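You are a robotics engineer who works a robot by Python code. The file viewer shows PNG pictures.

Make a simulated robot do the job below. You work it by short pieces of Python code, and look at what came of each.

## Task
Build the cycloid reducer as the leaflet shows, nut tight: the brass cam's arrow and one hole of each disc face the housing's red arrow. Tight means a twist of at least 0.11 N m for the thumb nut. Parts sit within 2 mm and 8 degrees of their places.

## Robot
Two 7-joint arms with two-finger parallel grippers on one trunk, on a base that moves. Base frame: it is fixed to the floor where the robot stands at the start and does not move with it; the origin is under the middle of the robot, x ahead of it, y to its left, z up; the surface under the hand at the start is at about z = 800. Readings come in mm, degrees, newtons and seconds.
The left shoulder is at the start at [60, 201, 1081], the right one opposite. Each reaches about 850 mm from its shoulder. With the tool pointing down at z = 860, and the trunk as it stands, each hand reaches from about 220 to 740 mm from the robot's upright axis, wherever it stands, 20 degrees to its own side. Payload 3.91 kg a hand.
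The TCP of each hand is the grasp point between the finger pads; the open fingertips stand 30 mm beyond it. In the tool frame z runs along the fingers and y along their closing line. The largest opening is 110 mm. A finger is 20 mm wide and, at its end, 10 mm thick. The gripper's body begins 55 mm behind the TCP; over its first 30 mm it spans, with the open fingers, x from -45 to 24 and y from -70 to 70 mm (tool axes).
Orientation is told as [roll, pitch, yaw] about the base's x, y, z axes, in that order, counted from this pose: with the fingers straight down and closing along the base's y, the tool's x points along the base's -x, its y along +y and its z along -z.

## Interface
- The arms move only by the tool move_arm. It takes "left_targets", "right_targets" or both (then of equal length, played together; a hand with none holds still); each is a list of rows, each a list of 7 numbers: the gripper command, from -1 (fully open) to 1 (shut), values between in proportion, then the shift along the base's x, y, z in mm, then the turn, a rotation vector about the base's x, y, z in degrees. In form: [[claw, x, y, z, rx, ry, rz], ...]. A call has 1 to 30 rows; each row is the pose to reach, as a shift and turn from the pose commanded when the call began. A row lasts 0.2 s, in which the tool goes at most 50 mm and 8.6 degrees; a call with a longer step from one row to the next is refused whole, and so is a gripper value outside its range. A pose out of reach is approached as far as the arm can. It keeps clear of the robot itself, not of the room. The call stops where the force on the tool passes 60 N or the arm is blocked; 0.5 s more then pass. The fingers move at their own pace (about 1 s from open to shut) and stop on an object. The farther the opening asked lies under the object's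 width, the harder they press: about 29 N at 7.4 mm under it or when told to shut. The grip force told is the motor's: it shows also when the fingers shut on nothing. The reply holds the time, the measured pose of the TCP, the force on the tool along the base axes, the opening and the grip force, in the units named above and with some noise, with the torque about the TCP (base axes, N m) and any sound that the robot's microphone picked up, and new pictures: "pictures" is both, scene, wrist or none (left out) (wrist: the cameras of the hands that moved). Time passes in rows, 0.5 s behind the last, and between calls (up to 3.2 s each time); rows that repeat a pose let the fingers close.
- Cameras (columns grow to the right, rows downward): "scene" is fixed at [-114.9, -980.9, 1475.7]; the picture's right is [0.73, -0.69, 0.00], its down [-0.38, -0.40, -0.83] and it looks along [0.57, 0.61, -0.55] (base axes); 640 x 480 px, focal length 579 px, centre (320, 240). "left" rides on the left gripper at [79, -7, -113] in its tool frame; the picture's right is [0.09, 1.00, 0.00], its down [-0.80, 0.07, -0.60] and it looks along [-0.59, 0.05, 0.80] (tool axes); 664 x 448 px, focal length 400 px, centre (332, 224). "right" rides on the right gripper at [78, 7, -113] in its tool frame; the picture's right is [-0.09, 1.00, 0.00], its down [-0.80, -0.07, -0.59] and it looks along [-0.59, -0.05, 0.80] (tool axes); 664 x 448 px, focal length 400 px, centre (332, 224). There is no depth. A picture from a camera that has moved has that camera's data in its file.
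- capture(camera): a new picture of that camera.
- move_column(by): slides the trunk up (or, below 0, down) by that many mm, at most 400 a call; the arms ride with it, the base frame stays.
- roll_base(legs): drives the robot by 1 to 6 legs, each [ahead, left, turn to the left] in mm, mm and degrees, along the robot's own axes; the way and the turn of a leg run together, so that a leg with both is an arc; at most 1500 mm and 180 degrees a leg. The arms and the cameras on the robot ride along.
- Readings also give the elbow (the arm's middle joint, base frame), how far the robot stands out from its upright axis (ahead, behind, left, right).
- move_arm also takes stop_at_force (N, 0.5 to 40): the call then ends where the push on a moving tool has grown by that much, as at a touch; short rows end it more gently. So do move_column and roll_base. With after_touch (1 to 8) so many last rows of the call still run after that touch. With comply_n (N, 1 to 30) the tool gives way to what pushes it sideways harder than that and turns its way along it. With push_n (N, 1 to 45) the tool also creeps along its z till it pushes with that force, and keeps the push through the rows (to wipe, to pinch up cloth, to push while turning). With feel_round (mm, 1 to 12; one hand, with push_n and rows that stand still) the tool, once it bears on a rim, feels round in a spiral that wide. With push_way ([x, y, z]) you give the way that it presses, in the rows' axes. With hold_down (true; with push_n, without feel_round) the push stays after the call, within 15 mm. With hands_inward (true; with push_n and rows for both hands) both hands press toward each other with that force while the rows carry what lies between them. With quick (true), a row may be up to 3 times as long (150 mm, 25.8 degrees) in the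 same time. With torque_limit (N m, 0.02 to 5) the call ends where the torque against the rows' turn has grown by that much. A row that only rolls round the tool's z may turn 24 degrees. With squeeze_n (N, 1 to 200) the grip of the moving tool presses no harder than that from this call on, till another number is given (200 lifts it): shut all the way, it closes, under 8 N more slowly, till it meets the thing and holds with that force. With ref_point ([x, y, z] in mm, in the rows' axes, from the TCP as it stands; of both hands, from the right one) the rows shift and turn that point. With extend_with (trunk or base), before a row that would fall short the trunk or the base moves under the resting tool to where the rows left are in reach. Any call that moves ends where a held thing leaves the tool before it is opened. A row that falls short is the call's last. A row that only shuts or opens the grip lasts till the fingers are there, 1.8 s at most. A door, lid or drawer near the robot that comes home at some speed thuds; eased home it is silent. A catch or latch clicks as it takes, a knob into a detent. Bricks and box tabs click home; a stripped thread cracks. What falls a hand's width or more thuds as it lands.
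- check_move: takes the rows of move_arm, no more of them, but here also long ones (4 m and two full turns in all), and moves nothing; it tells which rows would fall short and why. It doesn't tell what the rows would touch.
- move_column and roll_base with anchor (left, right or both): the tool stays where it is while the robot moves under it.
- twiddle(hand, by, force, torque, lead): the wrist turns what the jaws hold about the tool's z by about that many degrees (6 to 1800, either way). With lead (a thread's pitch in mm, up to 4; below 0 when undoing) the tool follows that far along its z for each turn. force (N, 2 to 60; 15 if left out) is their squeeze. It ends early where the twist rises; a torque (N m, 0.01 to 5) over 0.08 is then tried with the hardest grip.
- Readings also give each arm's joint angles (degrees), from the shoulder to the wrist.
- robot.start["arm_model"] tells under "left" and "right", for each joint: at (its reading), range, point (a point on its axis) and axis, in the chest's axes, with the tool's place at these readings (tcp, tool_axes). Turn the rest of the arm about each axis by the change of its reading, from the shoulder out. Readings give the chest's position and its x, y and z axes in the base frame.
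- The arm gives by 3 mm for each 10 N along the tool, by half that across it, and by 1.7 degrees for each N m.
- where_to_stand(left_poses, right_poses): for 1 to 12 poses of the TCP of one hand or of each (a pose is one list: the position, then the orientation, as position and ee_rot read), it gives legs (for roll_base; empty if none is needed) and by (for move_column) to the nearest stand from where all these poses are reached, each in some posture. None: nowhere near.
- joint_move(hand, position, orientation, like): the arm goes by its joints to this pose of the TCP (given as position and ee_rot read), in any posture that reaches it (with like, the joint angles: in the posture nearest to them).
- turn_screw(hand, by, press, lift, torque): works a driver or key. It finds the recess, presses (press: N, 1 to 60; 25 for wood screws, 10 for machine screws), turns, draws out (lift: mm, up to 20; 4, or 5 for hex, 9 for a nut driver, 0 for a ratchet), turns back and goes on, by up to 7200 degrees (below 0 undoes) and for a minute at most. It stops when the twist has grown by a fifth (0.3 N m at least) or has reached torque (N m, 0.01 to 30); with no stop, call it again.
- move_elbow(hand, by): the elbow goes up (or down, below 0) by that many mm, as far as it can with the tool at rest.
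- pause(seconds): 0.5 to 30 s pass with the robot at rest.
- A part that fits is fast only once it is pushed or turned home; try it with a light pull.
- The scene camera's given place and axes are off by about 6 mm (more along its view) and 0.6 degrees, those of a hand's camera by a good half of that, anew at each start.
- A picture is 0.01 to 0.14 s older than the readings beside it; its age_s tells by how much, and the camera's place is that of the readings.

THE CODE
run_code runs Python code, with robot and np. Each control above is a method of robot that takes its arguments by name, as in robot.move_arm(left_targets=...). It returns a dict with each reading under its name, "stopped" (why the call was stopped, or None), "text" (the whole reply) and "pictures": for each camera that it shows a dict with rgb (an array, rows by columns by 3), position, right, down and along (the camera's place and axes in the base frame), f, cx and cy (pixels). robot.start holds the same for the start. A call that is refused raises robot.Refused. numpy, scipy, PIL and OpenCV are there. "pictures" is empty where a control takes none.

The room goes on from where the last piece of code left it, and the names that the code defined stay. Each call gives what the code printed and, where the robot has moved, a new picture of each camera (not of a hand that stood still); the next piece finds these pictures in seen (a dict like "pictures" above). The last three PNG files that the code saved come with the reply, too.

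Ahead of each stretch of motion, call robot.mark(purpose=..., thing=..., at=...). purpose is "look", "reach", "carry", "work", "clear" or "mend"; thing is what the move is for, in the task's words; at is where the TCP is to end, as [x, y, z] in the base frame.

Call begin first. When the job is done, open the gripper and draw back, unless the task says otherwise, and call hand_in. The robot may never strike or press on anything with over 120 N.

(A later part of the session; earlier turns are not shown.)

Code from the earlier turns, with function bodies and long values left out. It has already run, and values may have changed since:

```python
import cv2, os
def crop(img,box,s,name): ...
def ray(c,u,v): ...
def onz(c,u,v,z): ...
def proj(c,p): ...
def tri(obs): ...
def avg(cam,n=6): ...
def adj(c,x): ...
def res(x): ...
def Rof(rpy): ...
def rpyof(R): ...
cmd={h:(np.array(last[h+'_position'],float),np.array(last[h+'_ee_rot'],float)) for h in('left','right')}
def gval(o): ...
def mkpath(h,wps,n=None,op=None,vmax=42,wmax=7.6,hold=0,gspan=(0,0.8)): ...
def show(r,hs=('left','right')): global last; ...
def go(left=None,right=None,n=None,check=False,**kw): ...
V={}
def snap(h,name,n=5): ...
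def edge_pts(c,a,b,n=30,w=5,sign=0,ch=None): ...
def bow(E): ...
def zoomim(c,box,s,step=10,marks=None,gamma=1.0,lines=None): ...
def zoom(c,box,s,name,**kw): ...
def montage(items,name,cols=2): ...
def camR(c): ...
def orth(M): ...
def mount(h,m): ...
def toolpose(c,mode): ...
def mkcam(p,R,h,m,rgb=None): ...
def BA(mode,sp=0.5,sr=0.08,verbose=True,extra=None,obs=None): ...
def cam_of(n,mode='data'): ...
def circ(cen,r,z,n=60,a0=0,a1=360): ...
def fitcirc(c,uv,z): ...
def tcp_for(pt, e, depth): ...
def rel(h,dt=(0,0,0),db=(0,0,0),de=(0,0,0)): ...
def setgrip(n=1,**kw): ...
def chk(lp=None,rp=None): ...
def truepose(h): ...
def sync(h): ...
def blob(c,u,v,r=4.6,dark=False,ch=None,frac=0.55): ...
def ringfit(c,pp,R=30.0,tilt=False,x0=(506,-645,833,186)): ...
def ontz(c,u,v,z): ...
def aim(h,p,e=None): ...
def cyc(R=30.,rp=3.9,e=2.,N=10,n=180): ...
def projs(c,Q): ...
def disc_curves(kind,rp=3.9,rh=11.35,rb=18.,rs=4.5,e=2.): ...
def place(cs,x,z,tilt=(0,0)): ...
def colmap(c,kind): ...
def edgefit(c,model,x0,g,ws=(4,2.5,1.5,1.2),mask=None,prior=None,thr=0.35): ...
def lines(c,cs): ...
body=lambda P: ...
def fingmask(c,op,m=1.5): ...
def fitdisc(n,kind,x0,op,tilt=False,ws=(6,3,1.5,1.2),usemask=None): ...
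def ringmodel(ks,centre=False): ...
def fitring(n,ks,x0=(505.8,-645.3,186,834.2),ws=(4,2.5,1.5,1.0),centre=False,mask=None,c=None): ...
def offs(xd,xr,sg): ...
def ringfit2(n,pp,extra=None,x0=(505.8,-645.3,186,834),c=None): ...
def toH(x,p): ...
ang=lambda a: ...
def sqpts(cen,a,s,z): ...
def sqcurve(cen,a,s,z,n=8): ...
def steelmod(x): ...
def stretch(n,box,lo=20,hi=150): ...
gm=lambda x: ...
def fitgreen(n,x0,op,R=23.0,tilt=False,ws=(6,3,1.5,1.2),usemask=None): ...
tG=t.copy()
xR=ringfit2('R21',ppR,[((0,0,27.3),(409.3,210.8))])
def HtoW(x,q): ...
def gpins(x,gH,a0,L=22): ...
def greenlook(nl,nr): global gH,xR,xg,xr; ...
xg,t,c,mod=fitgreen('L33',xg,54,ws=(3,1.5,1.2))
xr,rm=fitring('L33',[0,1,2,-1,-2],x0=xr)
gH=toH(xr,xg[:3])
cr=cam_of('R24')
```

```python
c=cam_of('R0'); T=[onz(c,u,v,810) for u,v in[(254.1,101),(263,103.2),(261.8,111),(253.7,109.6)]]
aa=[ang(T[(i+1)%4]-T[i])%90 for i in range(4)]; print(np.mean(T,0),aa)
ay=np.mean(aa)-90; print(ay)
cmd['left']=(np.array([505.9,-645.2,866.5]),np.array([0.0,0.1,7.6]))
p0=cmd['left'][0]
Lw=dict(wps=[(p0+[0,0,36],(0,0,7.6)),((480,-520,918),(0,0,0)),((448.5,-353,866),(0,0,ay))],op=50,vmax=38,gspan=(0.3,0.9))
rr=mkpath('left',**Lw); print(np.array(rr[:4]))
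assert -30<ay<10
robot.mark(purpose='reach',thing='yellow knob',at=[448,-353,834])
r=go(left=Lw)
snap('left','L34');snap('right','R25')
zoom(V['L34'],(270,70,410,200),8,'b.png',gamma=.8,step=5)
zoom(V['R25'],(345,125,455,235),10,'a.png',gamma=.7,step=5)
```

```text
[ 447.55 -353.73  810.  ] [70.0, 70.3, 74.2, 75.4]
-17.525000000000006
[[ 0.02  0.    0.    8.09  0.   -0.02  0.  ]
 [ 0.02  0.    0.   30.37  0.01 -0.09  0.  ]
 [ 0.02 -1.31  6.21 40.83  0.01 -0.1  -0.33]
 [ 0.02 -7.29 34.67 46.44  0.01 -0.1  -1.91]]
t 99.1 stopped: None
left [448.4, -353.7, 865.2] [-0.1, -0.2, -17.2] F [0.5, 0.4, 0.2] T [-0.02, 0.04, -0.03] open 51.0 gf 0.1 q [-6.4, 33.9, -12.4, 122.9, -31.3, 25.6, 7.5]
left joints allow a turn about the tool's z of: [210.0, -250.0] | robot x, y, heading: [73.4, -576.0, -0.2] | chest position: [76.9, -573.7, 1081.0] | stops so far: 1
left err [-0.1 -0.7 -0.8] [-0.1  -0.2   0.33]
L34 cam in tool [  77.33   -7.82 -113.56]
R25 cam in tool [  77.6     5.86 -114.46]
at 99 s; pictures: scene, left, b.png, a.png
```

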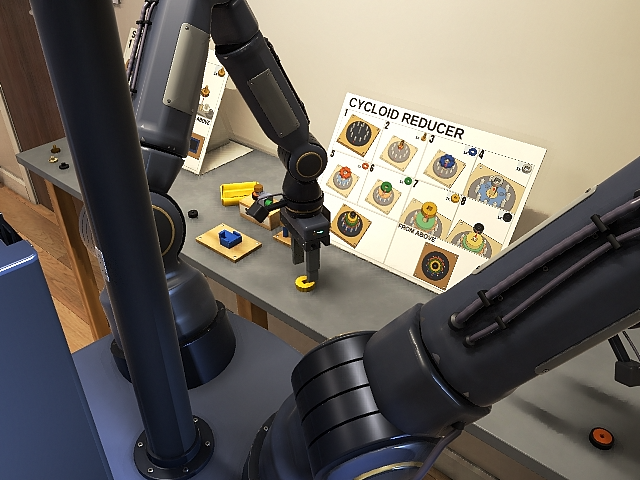

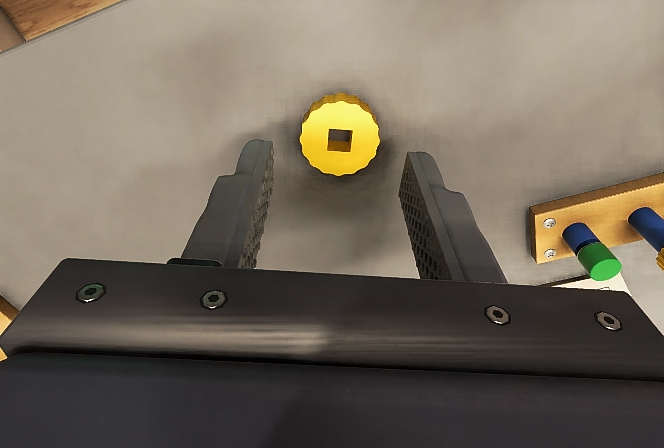

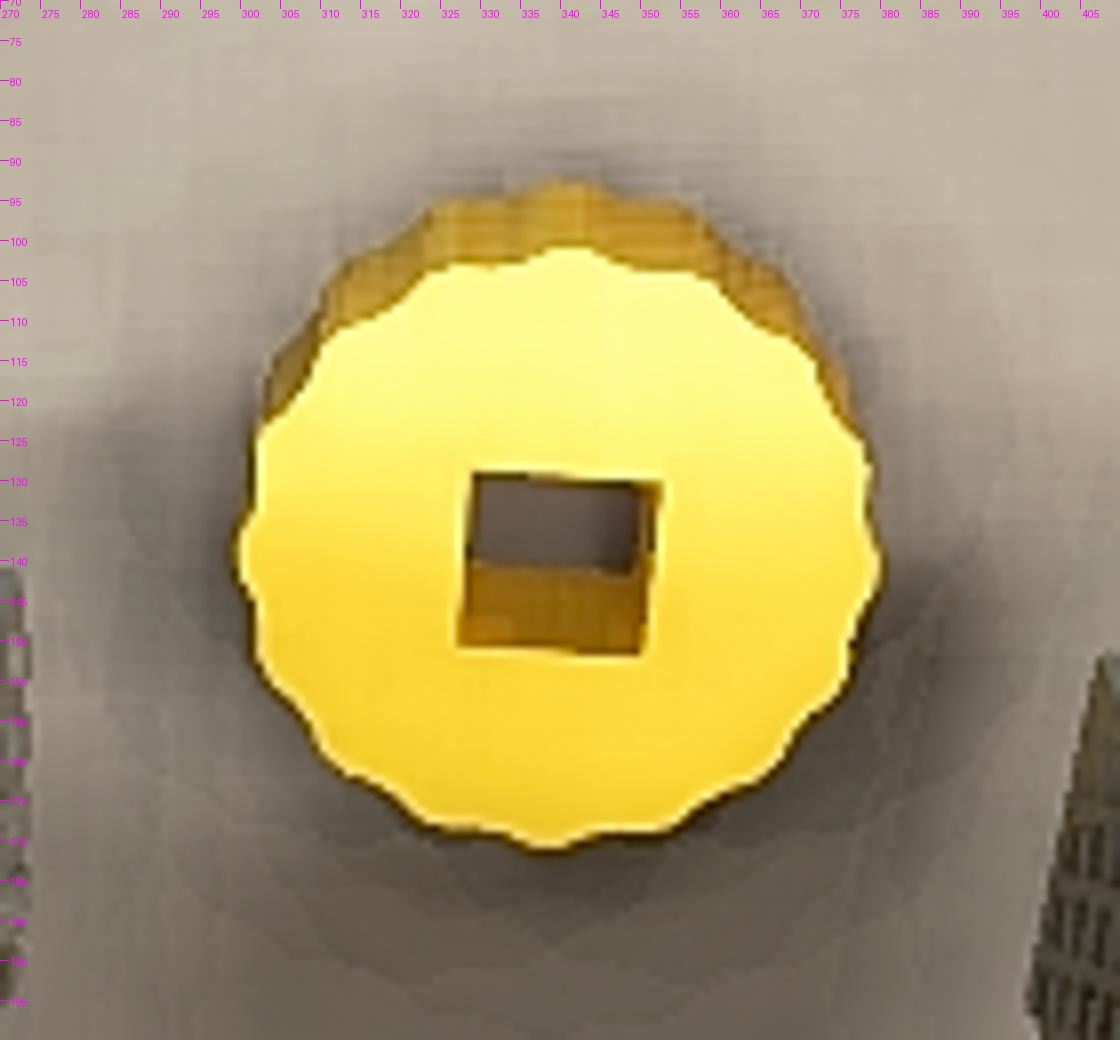

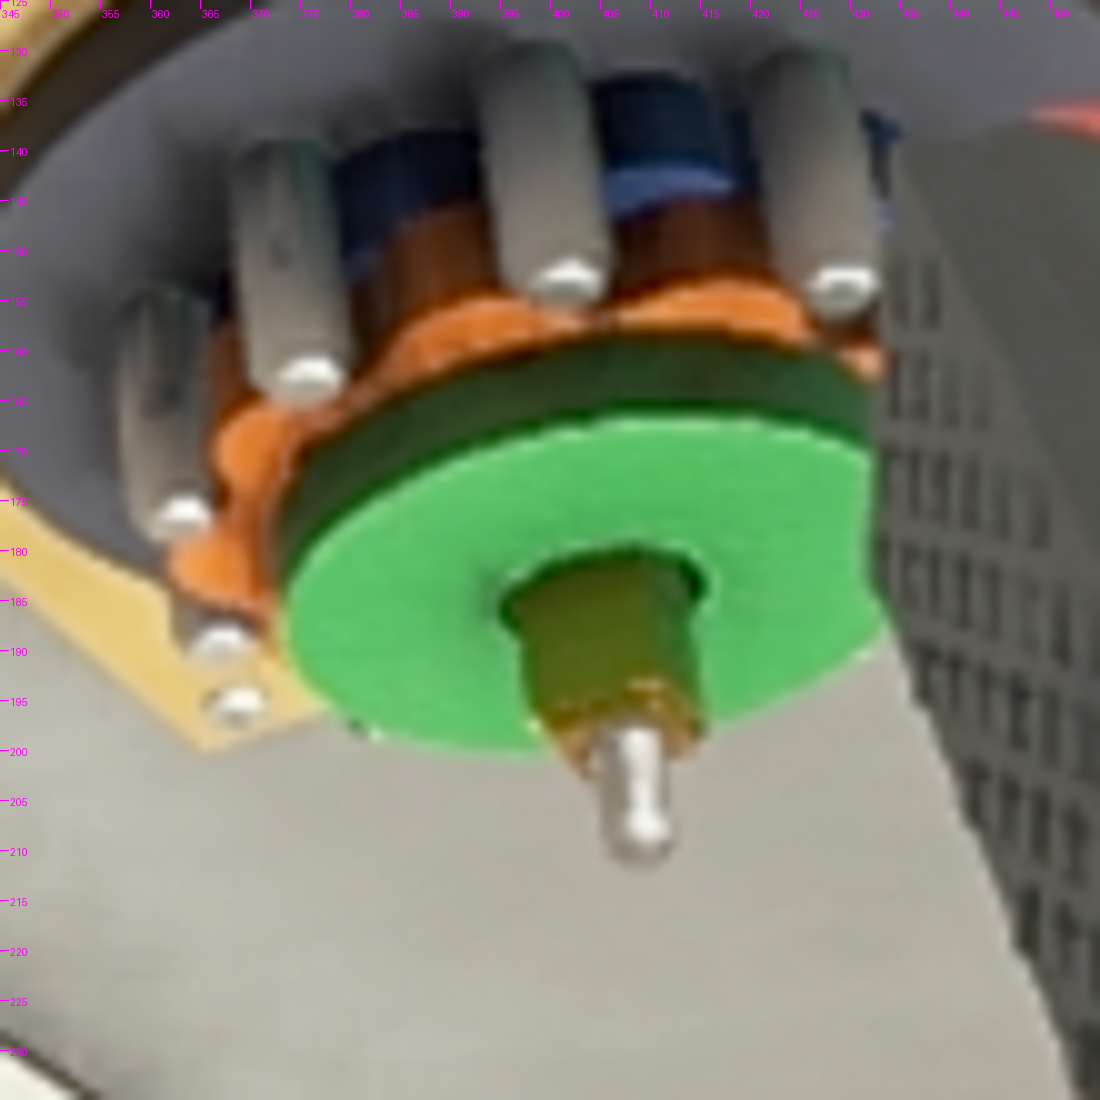

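```python
def knobcurves(R,amp,s):
    a=np.linspace(0,2*np.pi,128,endpoint=False); rr=R-amp*(1-np.cos(16*a))/2
    return [np.c_[rr*np.cos(a),rr*np.sin(a)],sqcurve((0,0),0,s,0)[::-1,:2]]
def ymap(c): g=c['rgb'].astype(float); return g[...,0]*.5+g[...,1]*.5
def fitknob(n,x0,op,free=False,tilt=False,ws=(5,3,1.5,1.2),usemask=None,c=None):
    c=c or cam_of(n)
    if free: mod=lambda x:place(knobcurves(*x[3:6]),x,x0[3]); y0=list(x0[:3])+[18,0.9,10.6]
    else: mod=lambda x:place(knobcurves(*KP),x,x[3],x[4:6] if tilt else (0,0)); y0=list(x0[:4])+([0,0] if tilt else [])
    x,e,k=edgefit(c,mod,y0,ymap(c),ws=ws,mask=usemask or fingmask(c,op),thr=0.2)
    t=c['R'].T@(np.r_[x[:2],x0[3] if free else x[3]]-c['p']); print(n,'knob',x,'rms',e,k,'in tool',t,'rel yaw',round(x[2]-rpyof(c['R'])[2],2)); return x,t,c,mod
c=cam_of('L34'); cen=onz(c,339.7,140.5,810)
xk,t,c,mod=fitknob('L34',[cen[0],cen[1],-17,810],50,free=True)
print([(th,round(projs(c,place(knobcurves(*xk[3:6]),xk,810-th)[0])[:,1].min(),2)) for th in(0,9,10,11,12)],'seen 100.8, 92.5')
zoom(c,(270,70,410,200),8,'b.png',step=5,lines=lines(c,mod(xk)))
print(c['p'],cmd['left'])
```

```text
L34 knob [ 449.31 -354.07  -14.42   18.16    0.75   10.64] rms 0.19 160 in tool [ 0.5   1.09 55.75] rel yaw 2.86
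[(0, np.float64(100.99)), (9, np.float64(93.98)), (10, np.float64(93.24)), (11, np.float64(92.5)), (12, np.float64(91.77))] seen 100.8, 92.5
[ 449.32 -355.07  865.76] (array([ 448.5, -353. ,  866. ]), array([  0.  ,   0.  , -17.53]))
at 99 s; pictures: b.png
```

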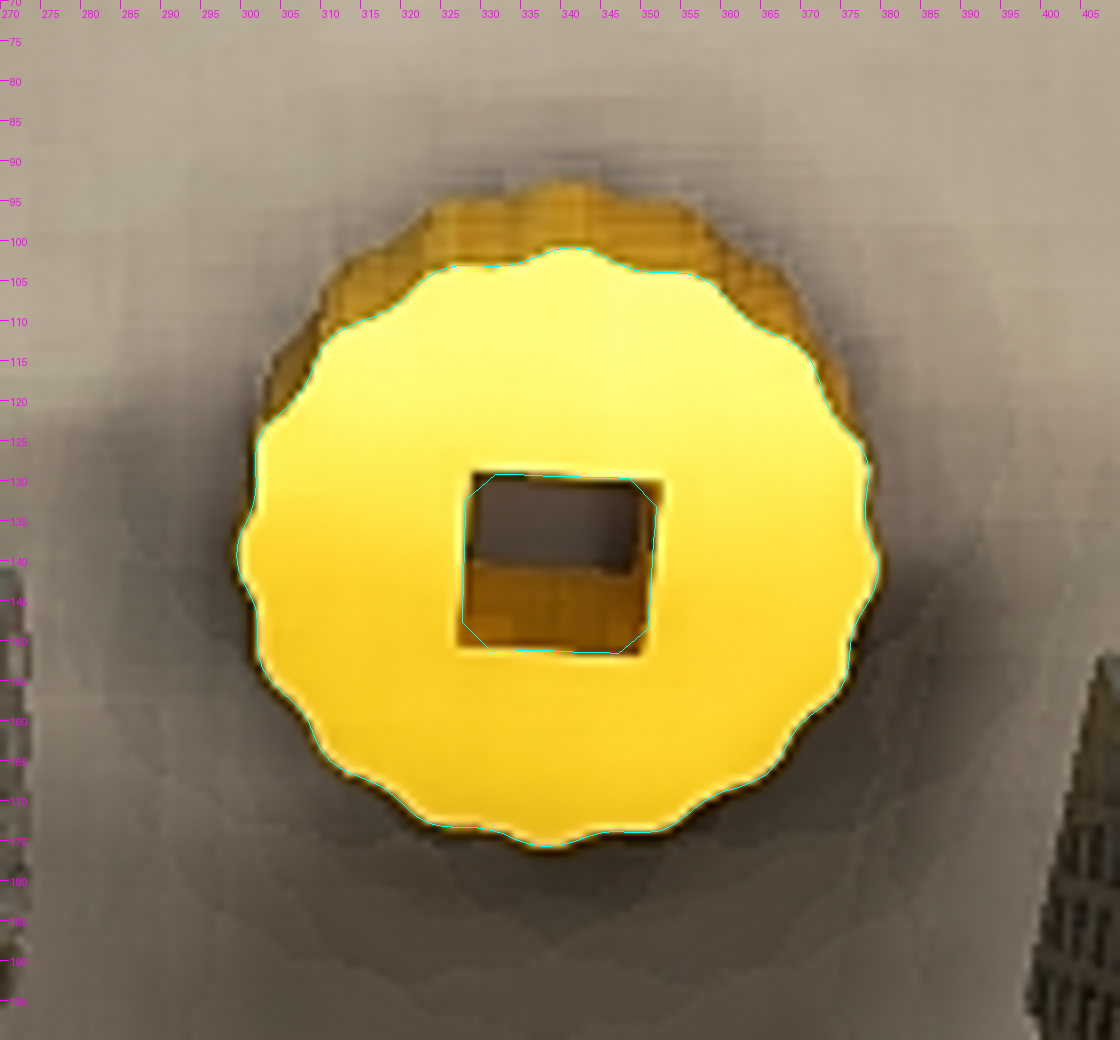

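```python
KP=(18.1,0.75,10.6)
r=go(left=dict(wps=[rel('left',dt=(t[0],t[1],t[2]-23.0),de=(0,0.1,2.86+11.25))],op=45,vmax=8))
snap('left','L35')
xk,t,c,mod=fitknob('L35',[xk[0],xk[1],xk[2],810.3],45)
assert abs(t[0])<2.5 and abs(t[1])<2 and 21<t[2]<25.5
r=setgrip(left=0)
snap('left','L36')
xk,t,c,mod=fitknob('L36',xk,35,tilt=True,ws=(3,1.5,1.2))
xk,t,c,mod=fitknob('L36',xk,35,ws=(3,1.5,1.2)); tK=t.copy()
zoom(c,(270,100,410,230),8,'b.png',step=5,lines=lines(c,mod(xk)))
```

```text
t 101.3 stopped: None
left [448.8, -351.6, 832.5] [0.1, 0.1, -3.3] F [-0.8, 0.6, 0.1] T [0.0, -0.02, 0.03] open 44.7 gf 0.0 q [-8.3, 40.6, -17.4, 122.1, -28.0, 18.9, 18.3]
left joints allow a turn about the tool's z of: [230.0, -240.0] | robot x, y, heading: [73.4, -576.0, -0.2] | chest position: [77.0, -573.7, 1081.0] | stops so far: 1
left err [ 0.45  0.21 -0.75] [0.1  0.   0.12]
L35 cam in tool [  78.14   -6.6  -113.68]
L35 knob [ 448.78 -352.87  -14.52  810.86] rms 0.21 160 in tool [ 0.57 -1.22 22.41] rel yaw -11.03
t 102.3 stopped: None
left [448.2, -351.6, 834.1] [0.2, 0.2, -3.3] F [-0.8, -0.5, 0.6] T [-0.05, 0.01, -0.01] open 34.2 gf 28.7 q [-8.4, 40.5, -17.4, 122.0, -27.9, 19.3, 18.3]
left joints allow a turn about the tool's z of: [230.0, -240.0] | robot x, y, heading: [73.5, -576.0, -0.2] | chest position: [77.0, -573.7, 1081.0] | stops so far: 1
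L36 cam in tool [  77.41   -6.85 -113.76]
L36 knob [ 448.65 -351.86  -14.17  812.19    0.11    0.02] rms 0.23 126 in tool [ 0.89  0.14 22.76] rel yaw -10.74
L36 knob [ 448.65 -351.86  -14.14  812.19] rms 0.23 126 in tool [ 0.89  0.14 22.77] rel yaw -10.71
at 102 s; pictures: scene, left, b.png
```

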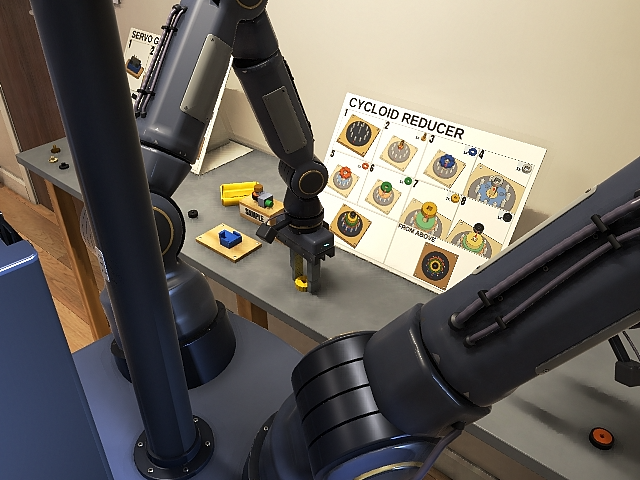

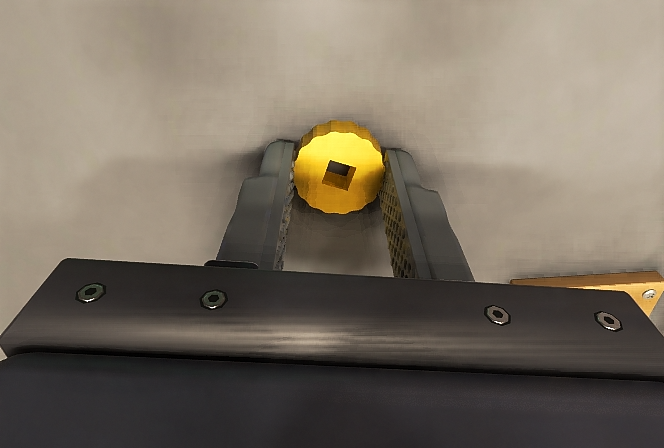

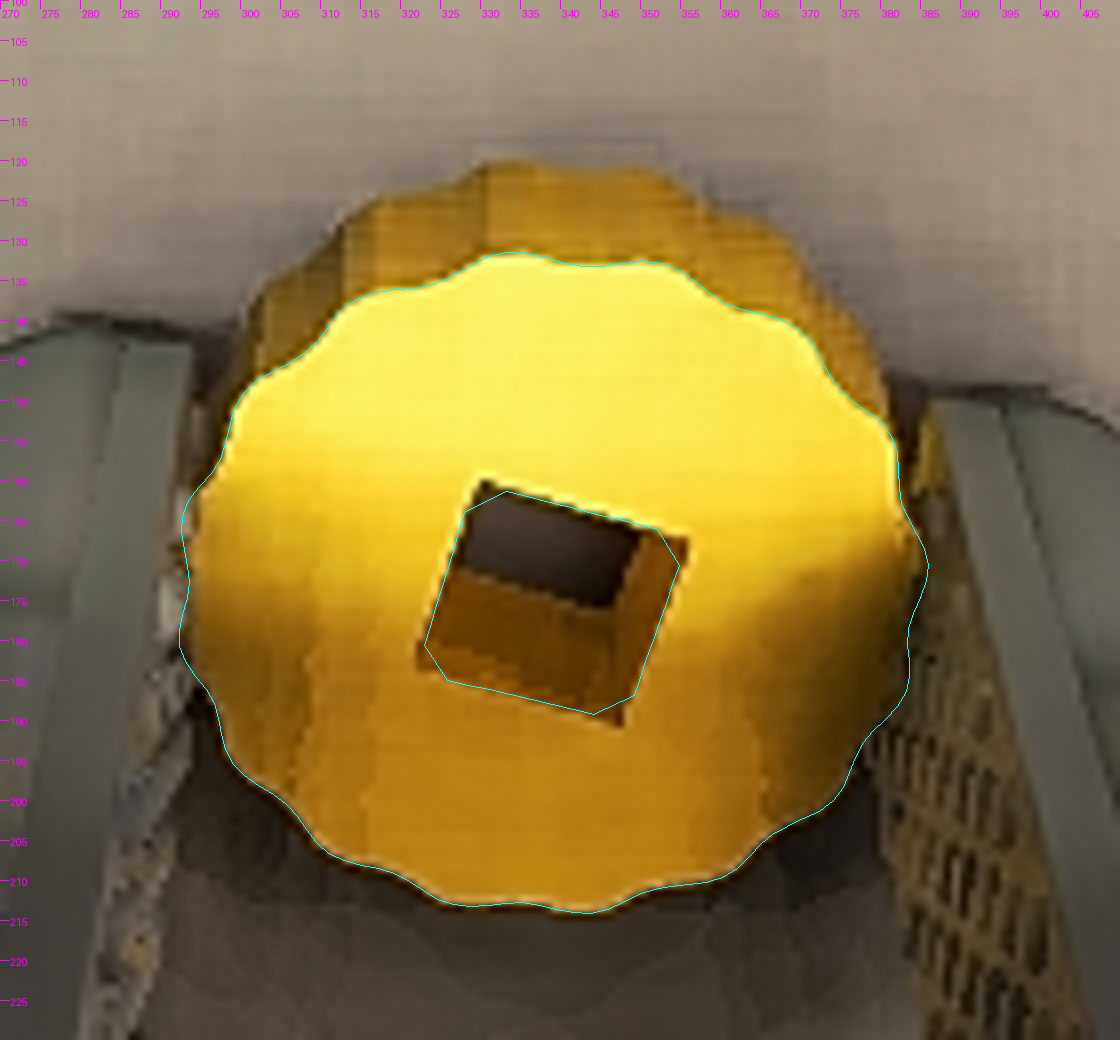

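```python
c=cam_of('L33'); T=[onz(c,u,v,xr[3]+16.8) for u,v in[(327,172.8),(354,175.3),(350.7,198.5),(323.8,196.3)]]
aa=[ang(T[(i+1)%4]-T[i])%90 for i in range(4)]; print(toH(xr,np.mean(T,0)),aa,[round(np.linalg.norm(T[(i+1)%4]-T[i]),2) for i in range(4)])
sh=float(np.mean(aa)); assert 3<sh<10
eK=np.array([0,0,sh+10.7]); pL=np.array([505.8,-645.1,884])-Rof(eK)@tK; print(pL,eK)
robot.mark(purpose='carry',thing='yellow knob onto the square shaft',at=[pL[0],pL[1],874])
r=go(left=dict(wps=[((450,-360,872),(0,0,-2)),((488,-560,915),(0,0,11)),(pL,eK)],vmax=36))
snap('left','L37');snap('right','R26')
c=cam_of('L37'); p=c['p']+c['R']@tK
xk,t,c,mod=fitknob('L37',[p[0],p[1],sh,p[2]],35,ws=(3,1.5,1.2))
xr,rm=fitring('L37',[0,1,2,-1,-2],x0=xr)
print('knob in housing axes',toH(xr,xk[[0,1,3]]),'shift',xr[:2]-xk[:2])
zoom(c,(220,0,460,230),5,'b.png',gamma=.7,lines=lines(c,ringmodel([0,1,2,-1,-2],True)(xr)))
zoom(V['R26'],(345,125,465,260),8,'a.png',gamma=.7,step=5)
```

```text
[-0.27  0.27 16.8 ] [6.200000000000003, 6.9, 6.700000000000003, 4.900000000000006] [np.float64(9.9), np.float64(10.04), np.float64(10.25), np.float64(10.13)]
[ 506.69 -644.98  906.77] [ 0.    0.   16.88]
t 105.9 stopped: None
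left [506.6, -644.1, 908.1] [0.0, -0.2, 16.8] F [0.3, -0.9, -0.7] T [0.03, 0.03, 0.0] open 34.2 gf 28.8 q [-43.0, 55.7, -10.5, 90.2, -10.4, 46.9, 60.9]
left joints allow a turn about the tool's z of: [270.0, -160.0] | robot x, y, heading: [73.4, -576.0, -0.2] | chest position: [77.3, -575.1, 1082.2] | stops so far: 1
left err [-0.09  0.88  1.33] [ 0.   -0.2  -0.07]
L37 cam in tool [  78.38   -7.97 -111.47]
R26 cam in tool [  79.49    5.59 -113.66]
L37 knob [ 505.53 -645.19    6.01  884.92] rms 0.38 88 in tool [ 1.39  0.12 21.51] rel yaw -10.77
L37 ring [ 505.7  -644.22  186.07  833.14    2.01    1.6 ] rms 0.25 99 in tool [ 1.03  0.95 73.3 ]
knob in housing axes [ 0.27  0.95 51.78] shift [0.17 0.97]
at 106 s; pictures: scene, left, b.png, a.png
```

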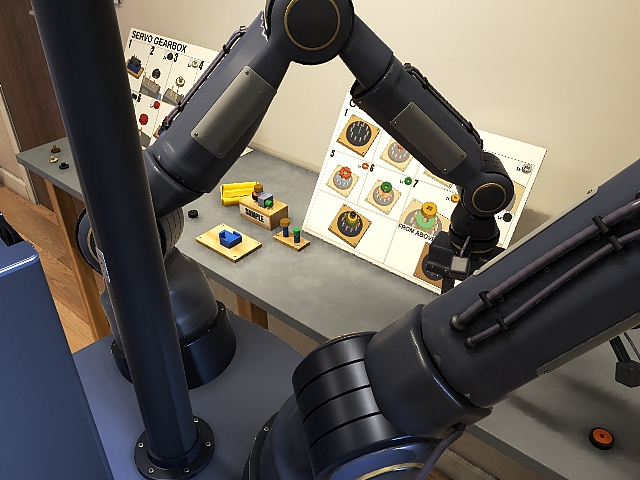

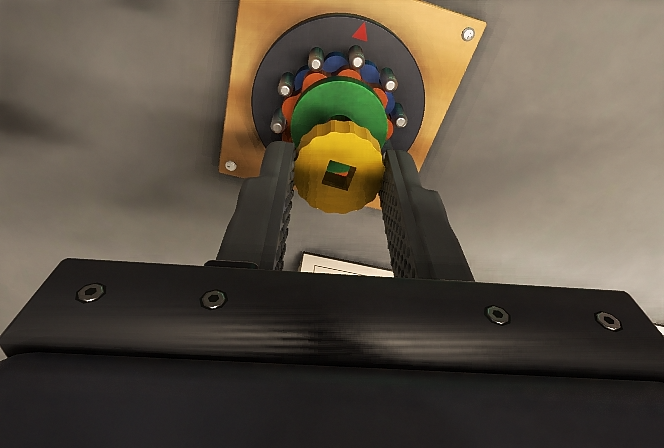

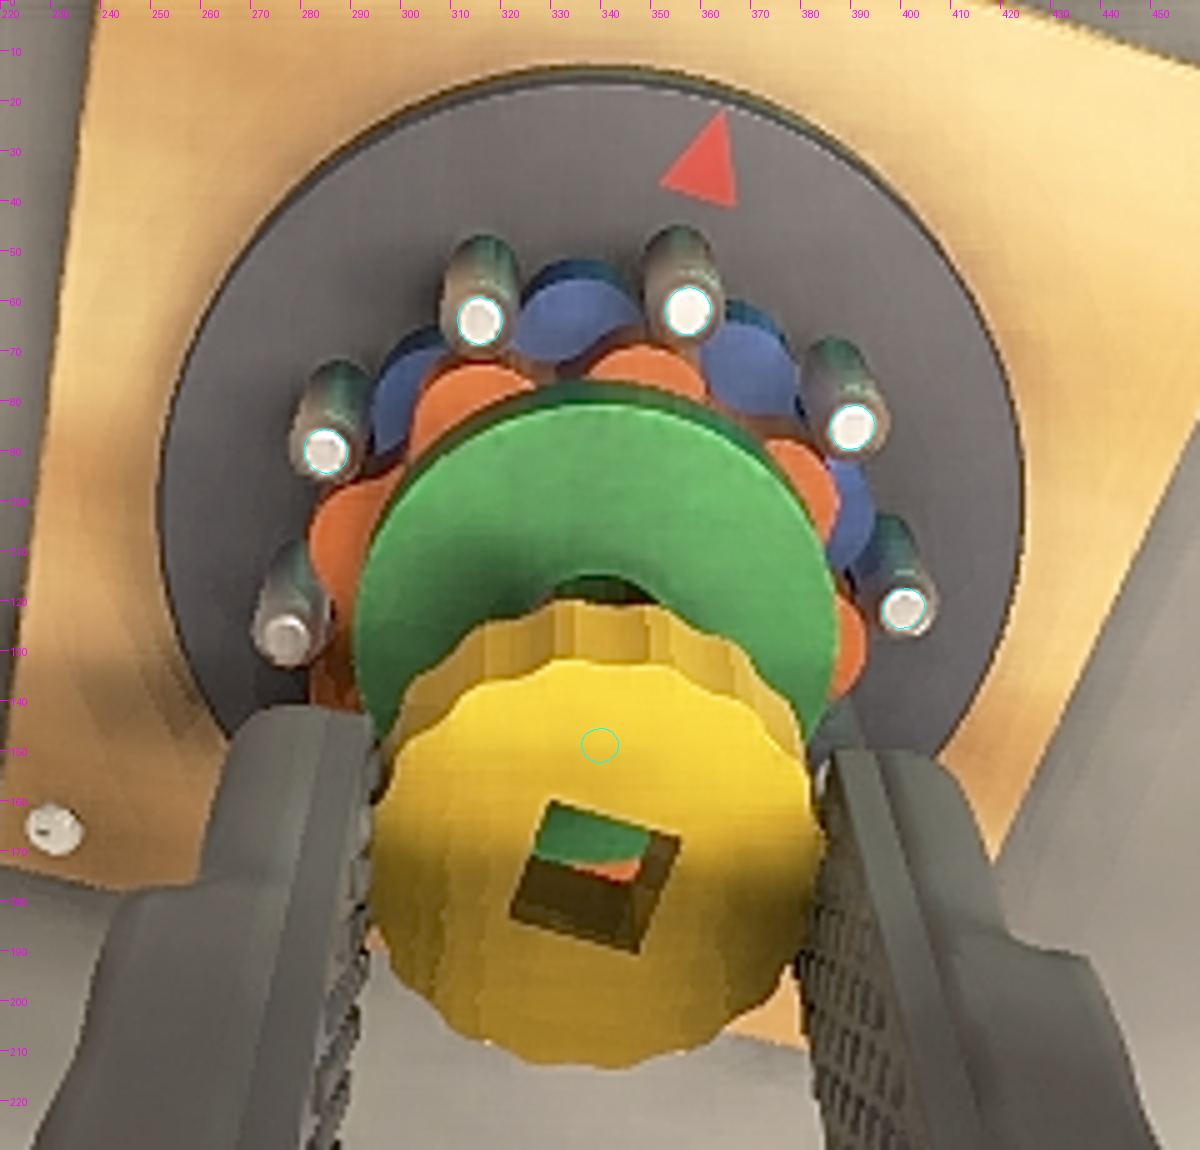

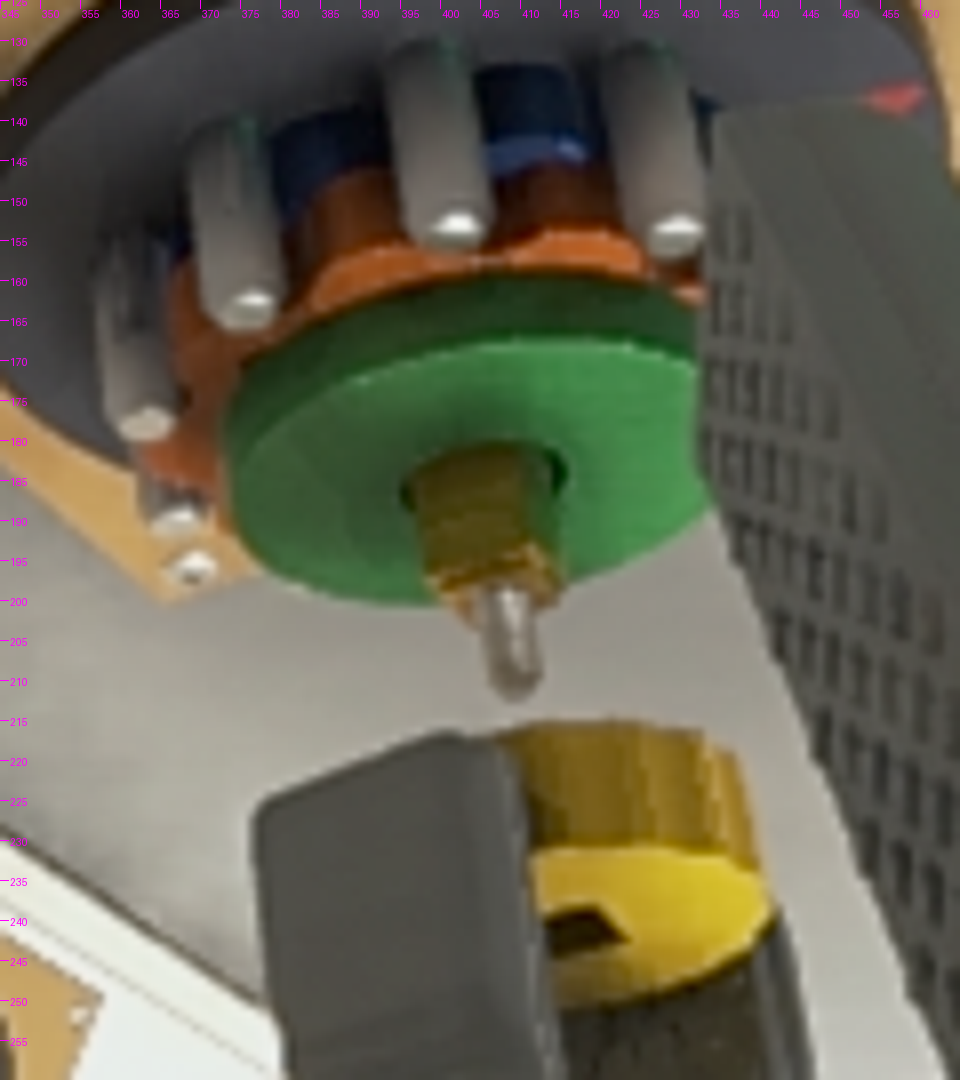

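```python
def shift_between(a,b,box=(340,100,440,160)):
    A=V[a]['rgb'][box[1]:box[3],box[0]:box[2]].astype(np.float32).mean(2); B=V[b]['rgb'][box[1]:box[3],box[0]:box[2]].astype(np.float32).mean(2)
    W=np.eye(2,3,dtype=np.float32); _,W=cv2.findTransformECC(A,B,W,cv2.MOTION_TRANSLATION,(3,100,1e-6),None,3); return W[:,2].astype(float)
cR21=cam_of('R21')
def rcam(n):
    s=shift_between('R21',n,(335,100,430,152)); c=dict(cR21); c['cx']=332+s[0]; c['cy']=224+s[1]; c['rgb']=V[n]['rgb']; return c
# better tie of the side camera: pins' silhouettes, centre pin, green plate
cr=rcam('R26'); print(cr['cx'],cr['cy'])
zoom(cr,(365,160,455,260),11,'b.png',gamma=.7,step=5)
c=cam_of('L37')
for k,dz in enumerate((22.77,21.5)):
    zt=c['p'][2]-dz; hp=onz(c,339.0,175.4,zt); kH=toH(xr,hp); print(dz,'in tool',c['R'].T@(hp-c['p']),'housing',kH)
    w=HtoW(xR,kH)
    L=lines(cr,place(knobcurves(*KP),[w[0],w[1],6.0],w[2])[:1]+[sqpts(w[:2],6,10.6,w[2])]+place(knobcurves(*KP),[w[0],w[1],6.0],w[2]-11)[:1])
    L+=lines(cr,[circ(xR[:2],2.5,xR[3]+25.3),circ(xR[:2],1.4,xR[3]+27.3),sqpts(xR[:2],6,10,xR[3]+16.8),circ(xR[:2],23,xR[3]+6.4)])
    zoom(cr,(365,160,455,260),11,'ac'[k]+'.png',gamma=.7,step=5,lines=L)
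```

```text
331.99869649112225 224.01118809357285
22.77 in tool [ 1.03  0.18 22.77] housing [-0.07  0.82 50.53]
21.5 in tool [ 1.74  0.09 21.5 ] housing [ 0.61  1.04 51.8 ]
at 106 s; pictures: b.png, a.png, c.png
```

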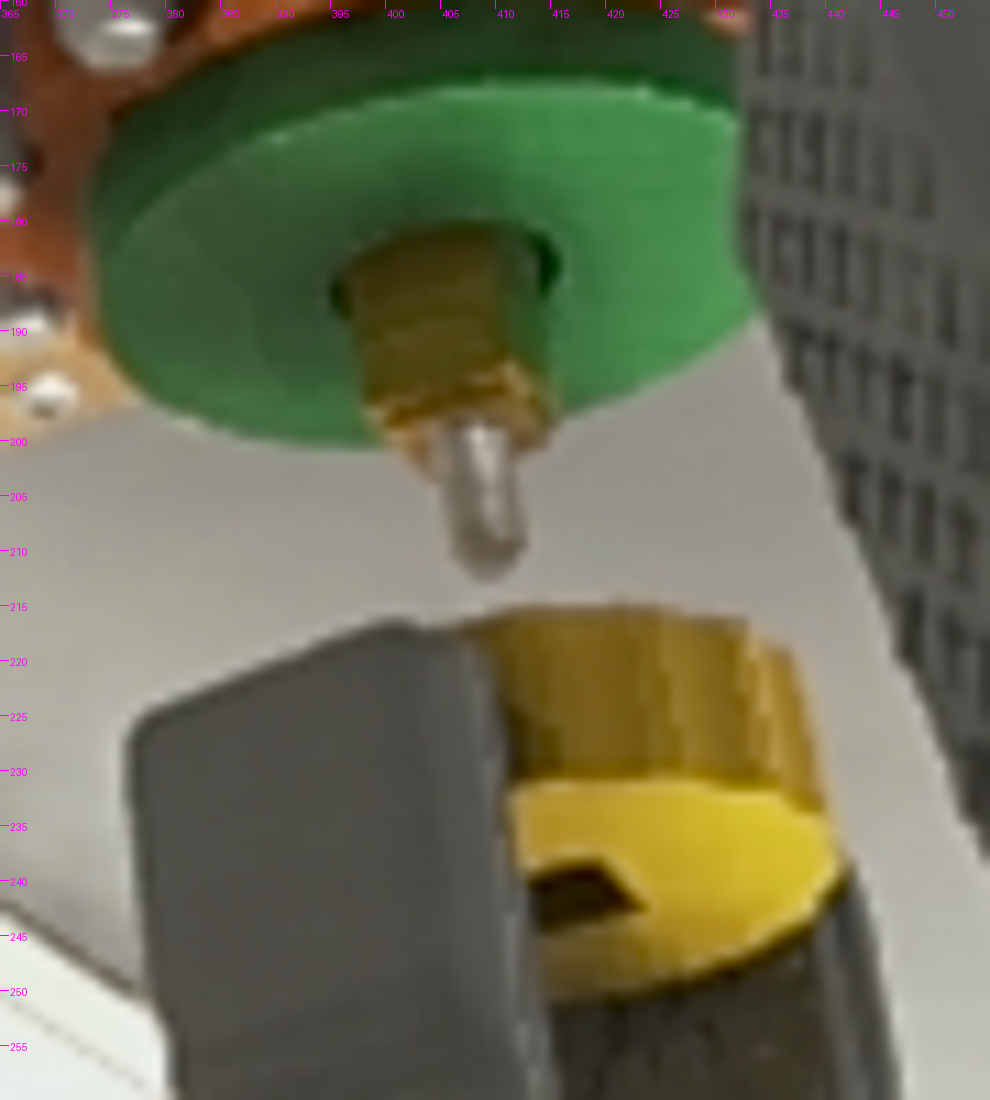

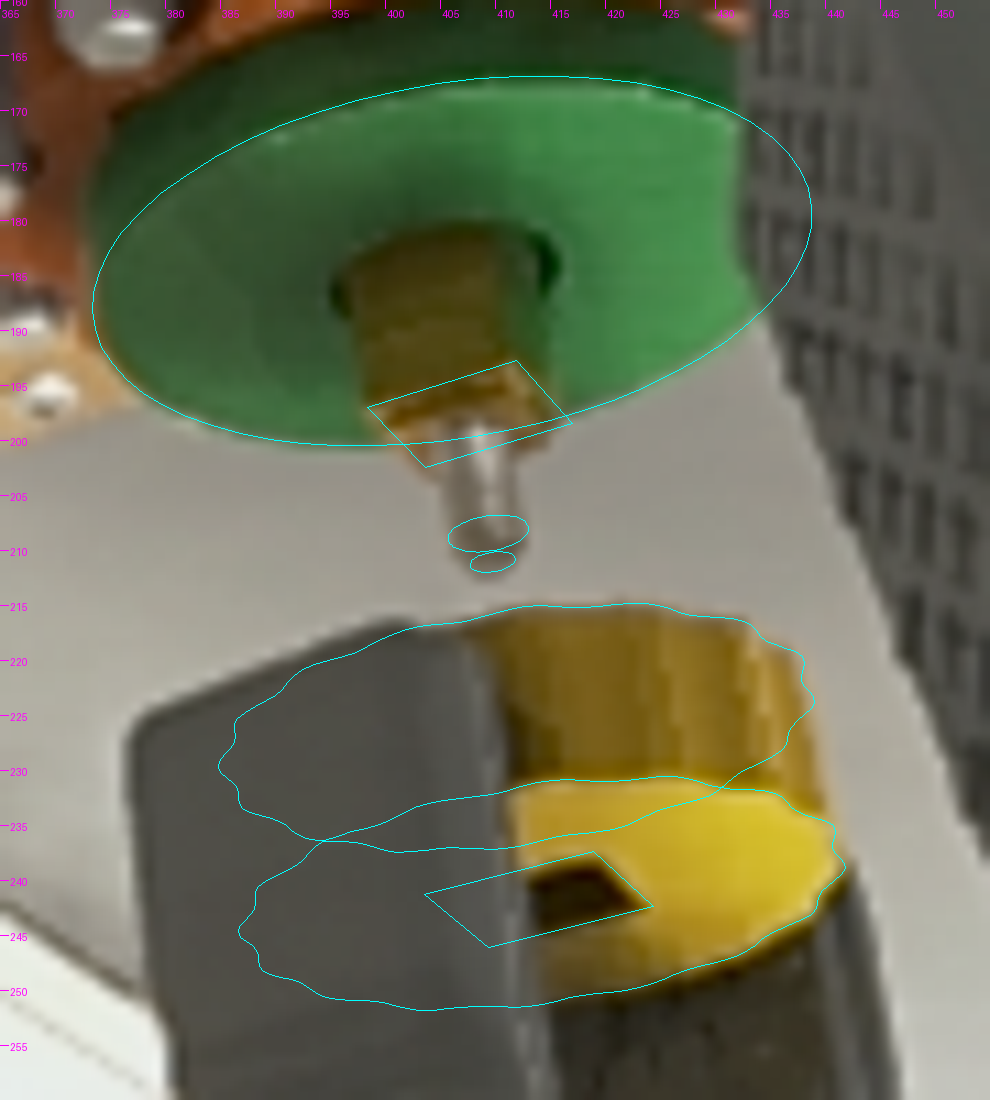

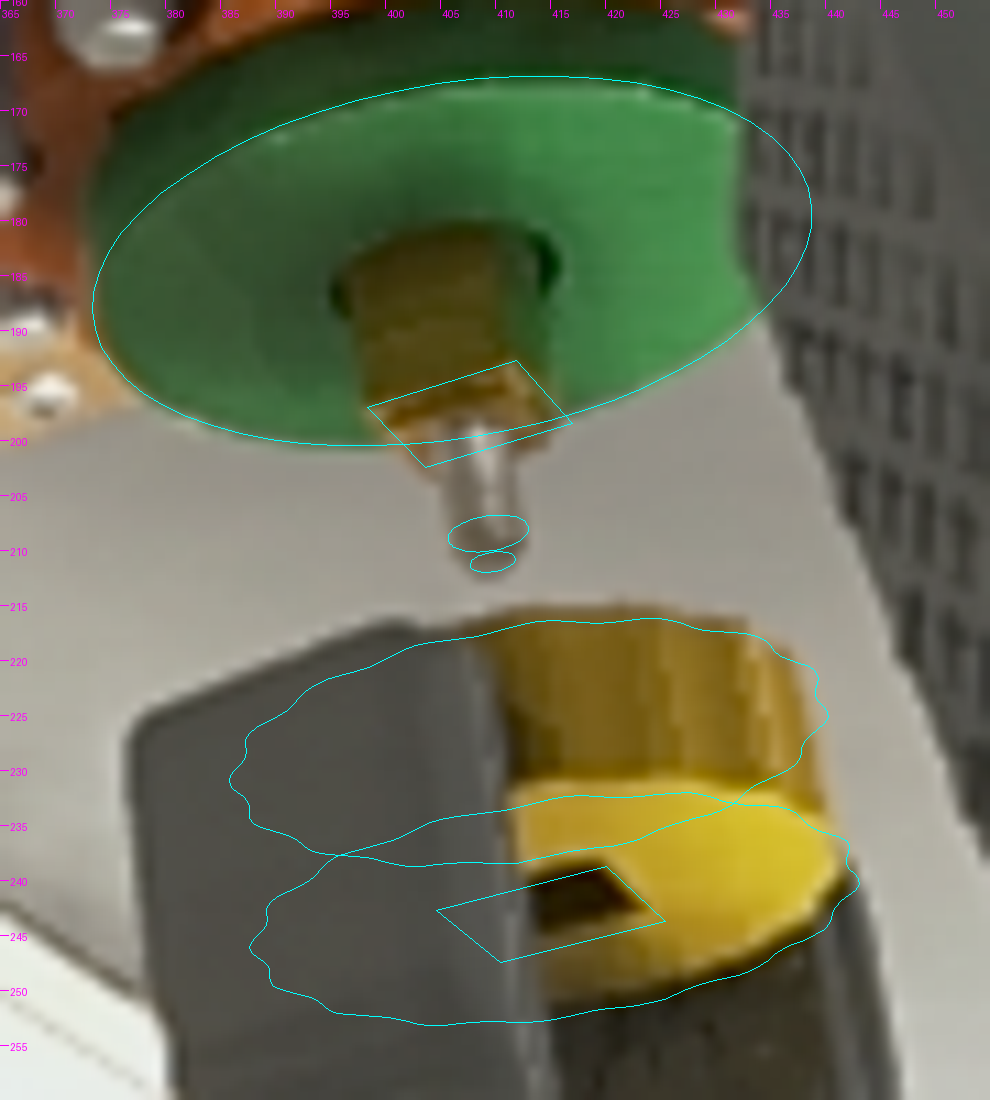

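```python
tK=np.array([1.0,0.18,22.8])
r=go(left=dict(wps=[rel('left',db=(0.2,0.57,-7),de=(0,0,0.2)),rel('left',db=(0.2,0.57,-20.0),de=(0,0,0.2))],vmax=4,hold=1),stop_at_force=4)
def knoblook(nl,nr):
    global xr,kH
    snap('left',nl);snap('right',nr); c=cam_of(nl); cr=rcam(nr)
    xr,rm=fitring(nl,[0,1,2,-1,-2],x0=xr)
    kH=toH(xr,c['p']+c['R']@tK); a=np.radians(xr[2]); d=np.array([-0.27,0.27])-kH[:2]
    print('knob in housing axes',kH,'shift',np.array([d[0]*np.cos(a)-d[1]*np.sin(a),d[0]*np.sin(a)+d[1]*np.cos(a)]),'heading',rpyof(c['R'])[2]-10.75)
    hp=c['p']+c['R']@tK
    zoom(c,(280,100,400,225),8,'b.png',gamma=.6,step=5,lines=lines(c,[circ(xr[:2],1.4,xr[3]+27.3),sqpts(hp[:2],rpyof(c['R'])[2]-10.75,10.6,hp[2])]))
    w=HtoW(xR,kH)
    L=lines(cr,place(knobcurves(*KP),[w[0],w[1],6.0],w[2])[:1]+[sqpts(w[:2],6,10.6,w[2])]+place(knobcurves(*KP),[w[0],w[1],6.0],w[2]-11)[:1])
    zoom(cr,(365,150,455,240),11,'a.png',gamma=.7,step=5,lines=L)
knoblook('L38','R27')
```

```text
t 107.8 stopped: None
left [508.5, -643.7, 886.2] [0.2, 0.0, 17.3] F [0.7, -0.5, 0.2] T [0.0, -0.02, 0.03] open 34.2 gf 29.2 q [-42.3, 58.2, -10.8, 90.2, -10.4, 44.4, 61.1]
left joints allow a turn about the tool's z of: [270.0, -160.0] | robot x, y, heading: [73.4, -576.0, -0.2] | chest position: [77.3, -575.1, 1082.2] | stops so far: 1
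left err [ 1.61  0.71 -0.57] [0.2  0.   0.23]
L38 cam in tool [  79.24   -6.87 -112.02]
R27 cam in tool [  79.49    5.59 -113.66]
L38 ring [ 505.24 -644.44  185.96  832.37    1.98    1.6 ] rms 0.26 97 in tool [ 2.76  0.21 52.87]
knob in housing axes [-1.74 -0.22 30.08] shift [-1.41 -0.64] heading 6.422038616070964
at 108 s; pictures: scene, left, b.png, a.png
```

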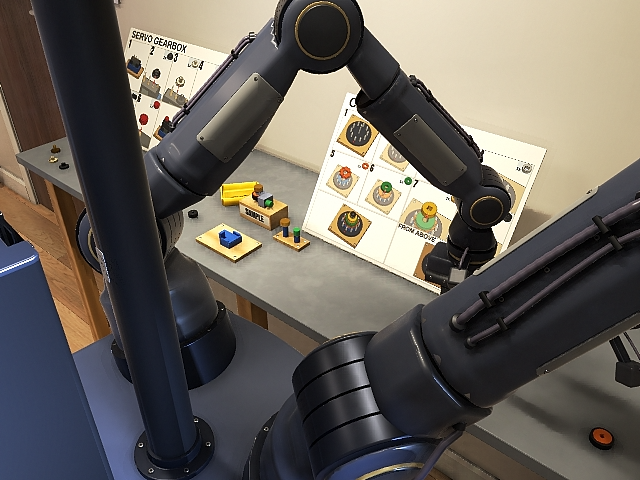

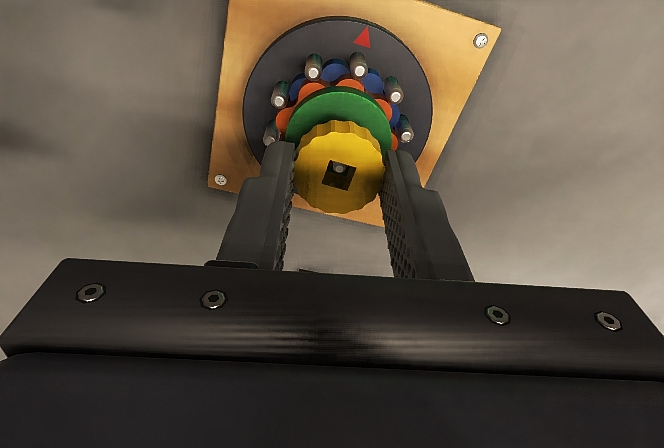

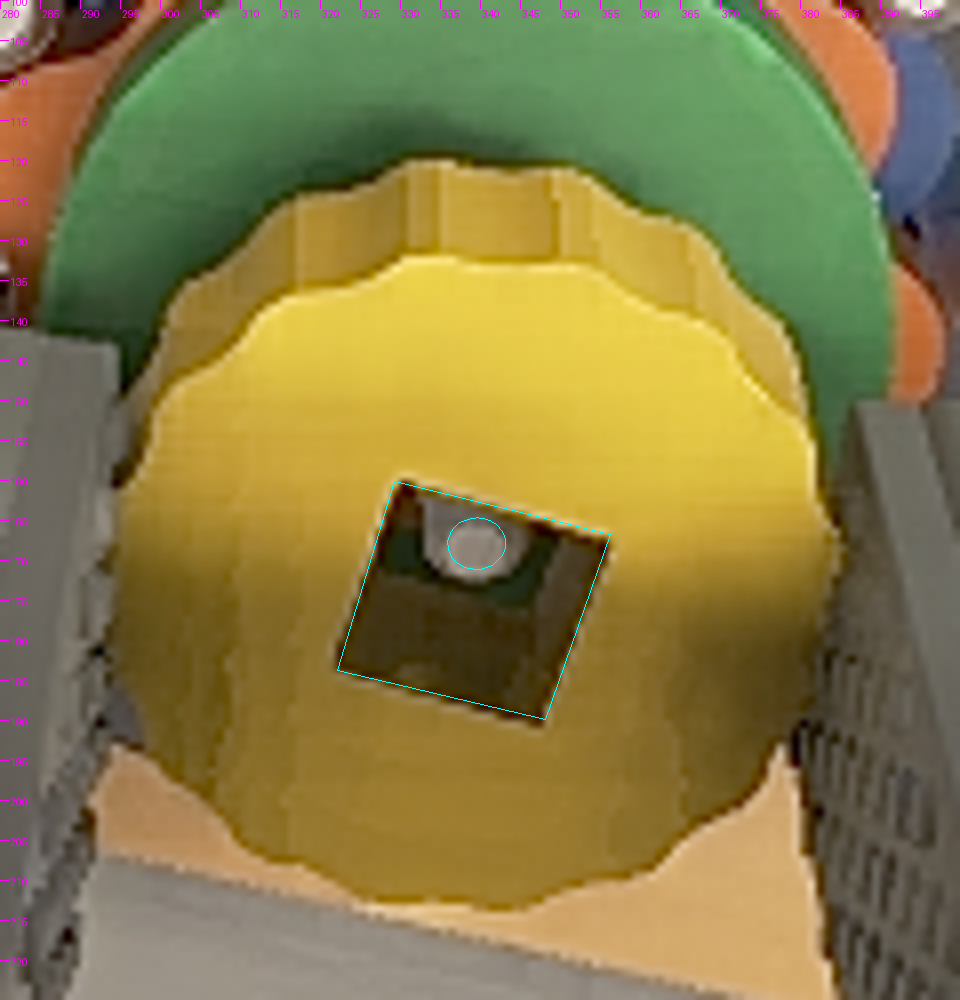

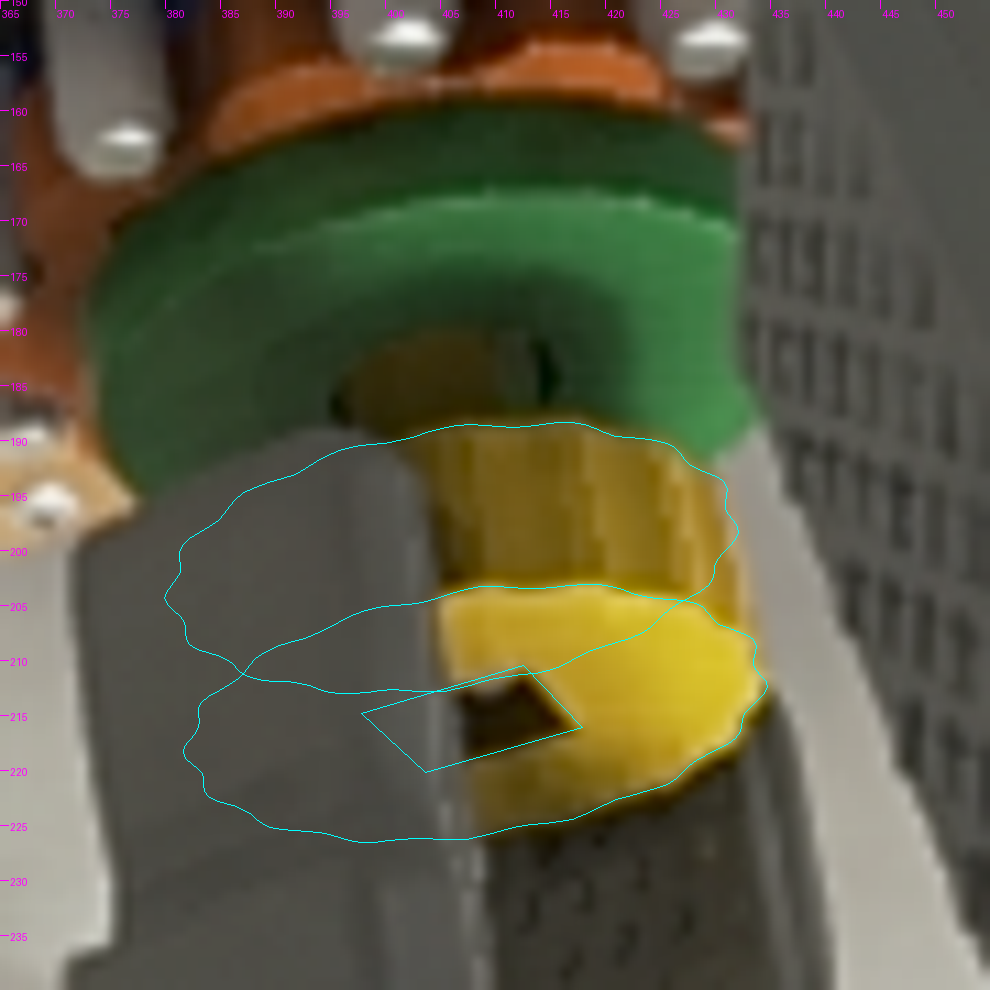

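```python
r=go(left=dict(wps=[rel('left',db=(-0.8,-0.35,-0.8))],vmax=0.6,hold=1),stop_at_force=4)
knoblook('L39','R28')
```

```text
t 108.6 stopped: None
left [505.7, -643.9, 886.4] [0.2, 0.0, 17.4] F [-0.2, -0.4, -0.2] T [-0.02, -0.01, -0.02] open 34.2 gf 29.4 q [-42.5, 58.3, -10.8, 90.3, -10.3, 44.3, 61.3]
left joints allow a turn about the tool's z of: [270.0, -160.0] | robot x, y, heading: [73.5, -576.0, -0.2] | chest position: [77.4, -575.1, 1082.2] | stops so far: 1
left err [-0.39  0.86  0.43] [0.2  0.   0.32]
L39 cam in tool [  77.92   -9.14 -112.93]
R28 cam in tool [  79.41    5.49 -113.74]
L39 ring [ 505.82 -645.63  186.07  834.49    2.      1.6 ] rms 0.26 100 in tool [ 1.44  0.65 51.98]
knob in housing axes [-0.47  0.44 29.18] shift [-0.22  0.15] heading 6.577486751509859
at 109 s; pictures: scene, b.png, a.png
```

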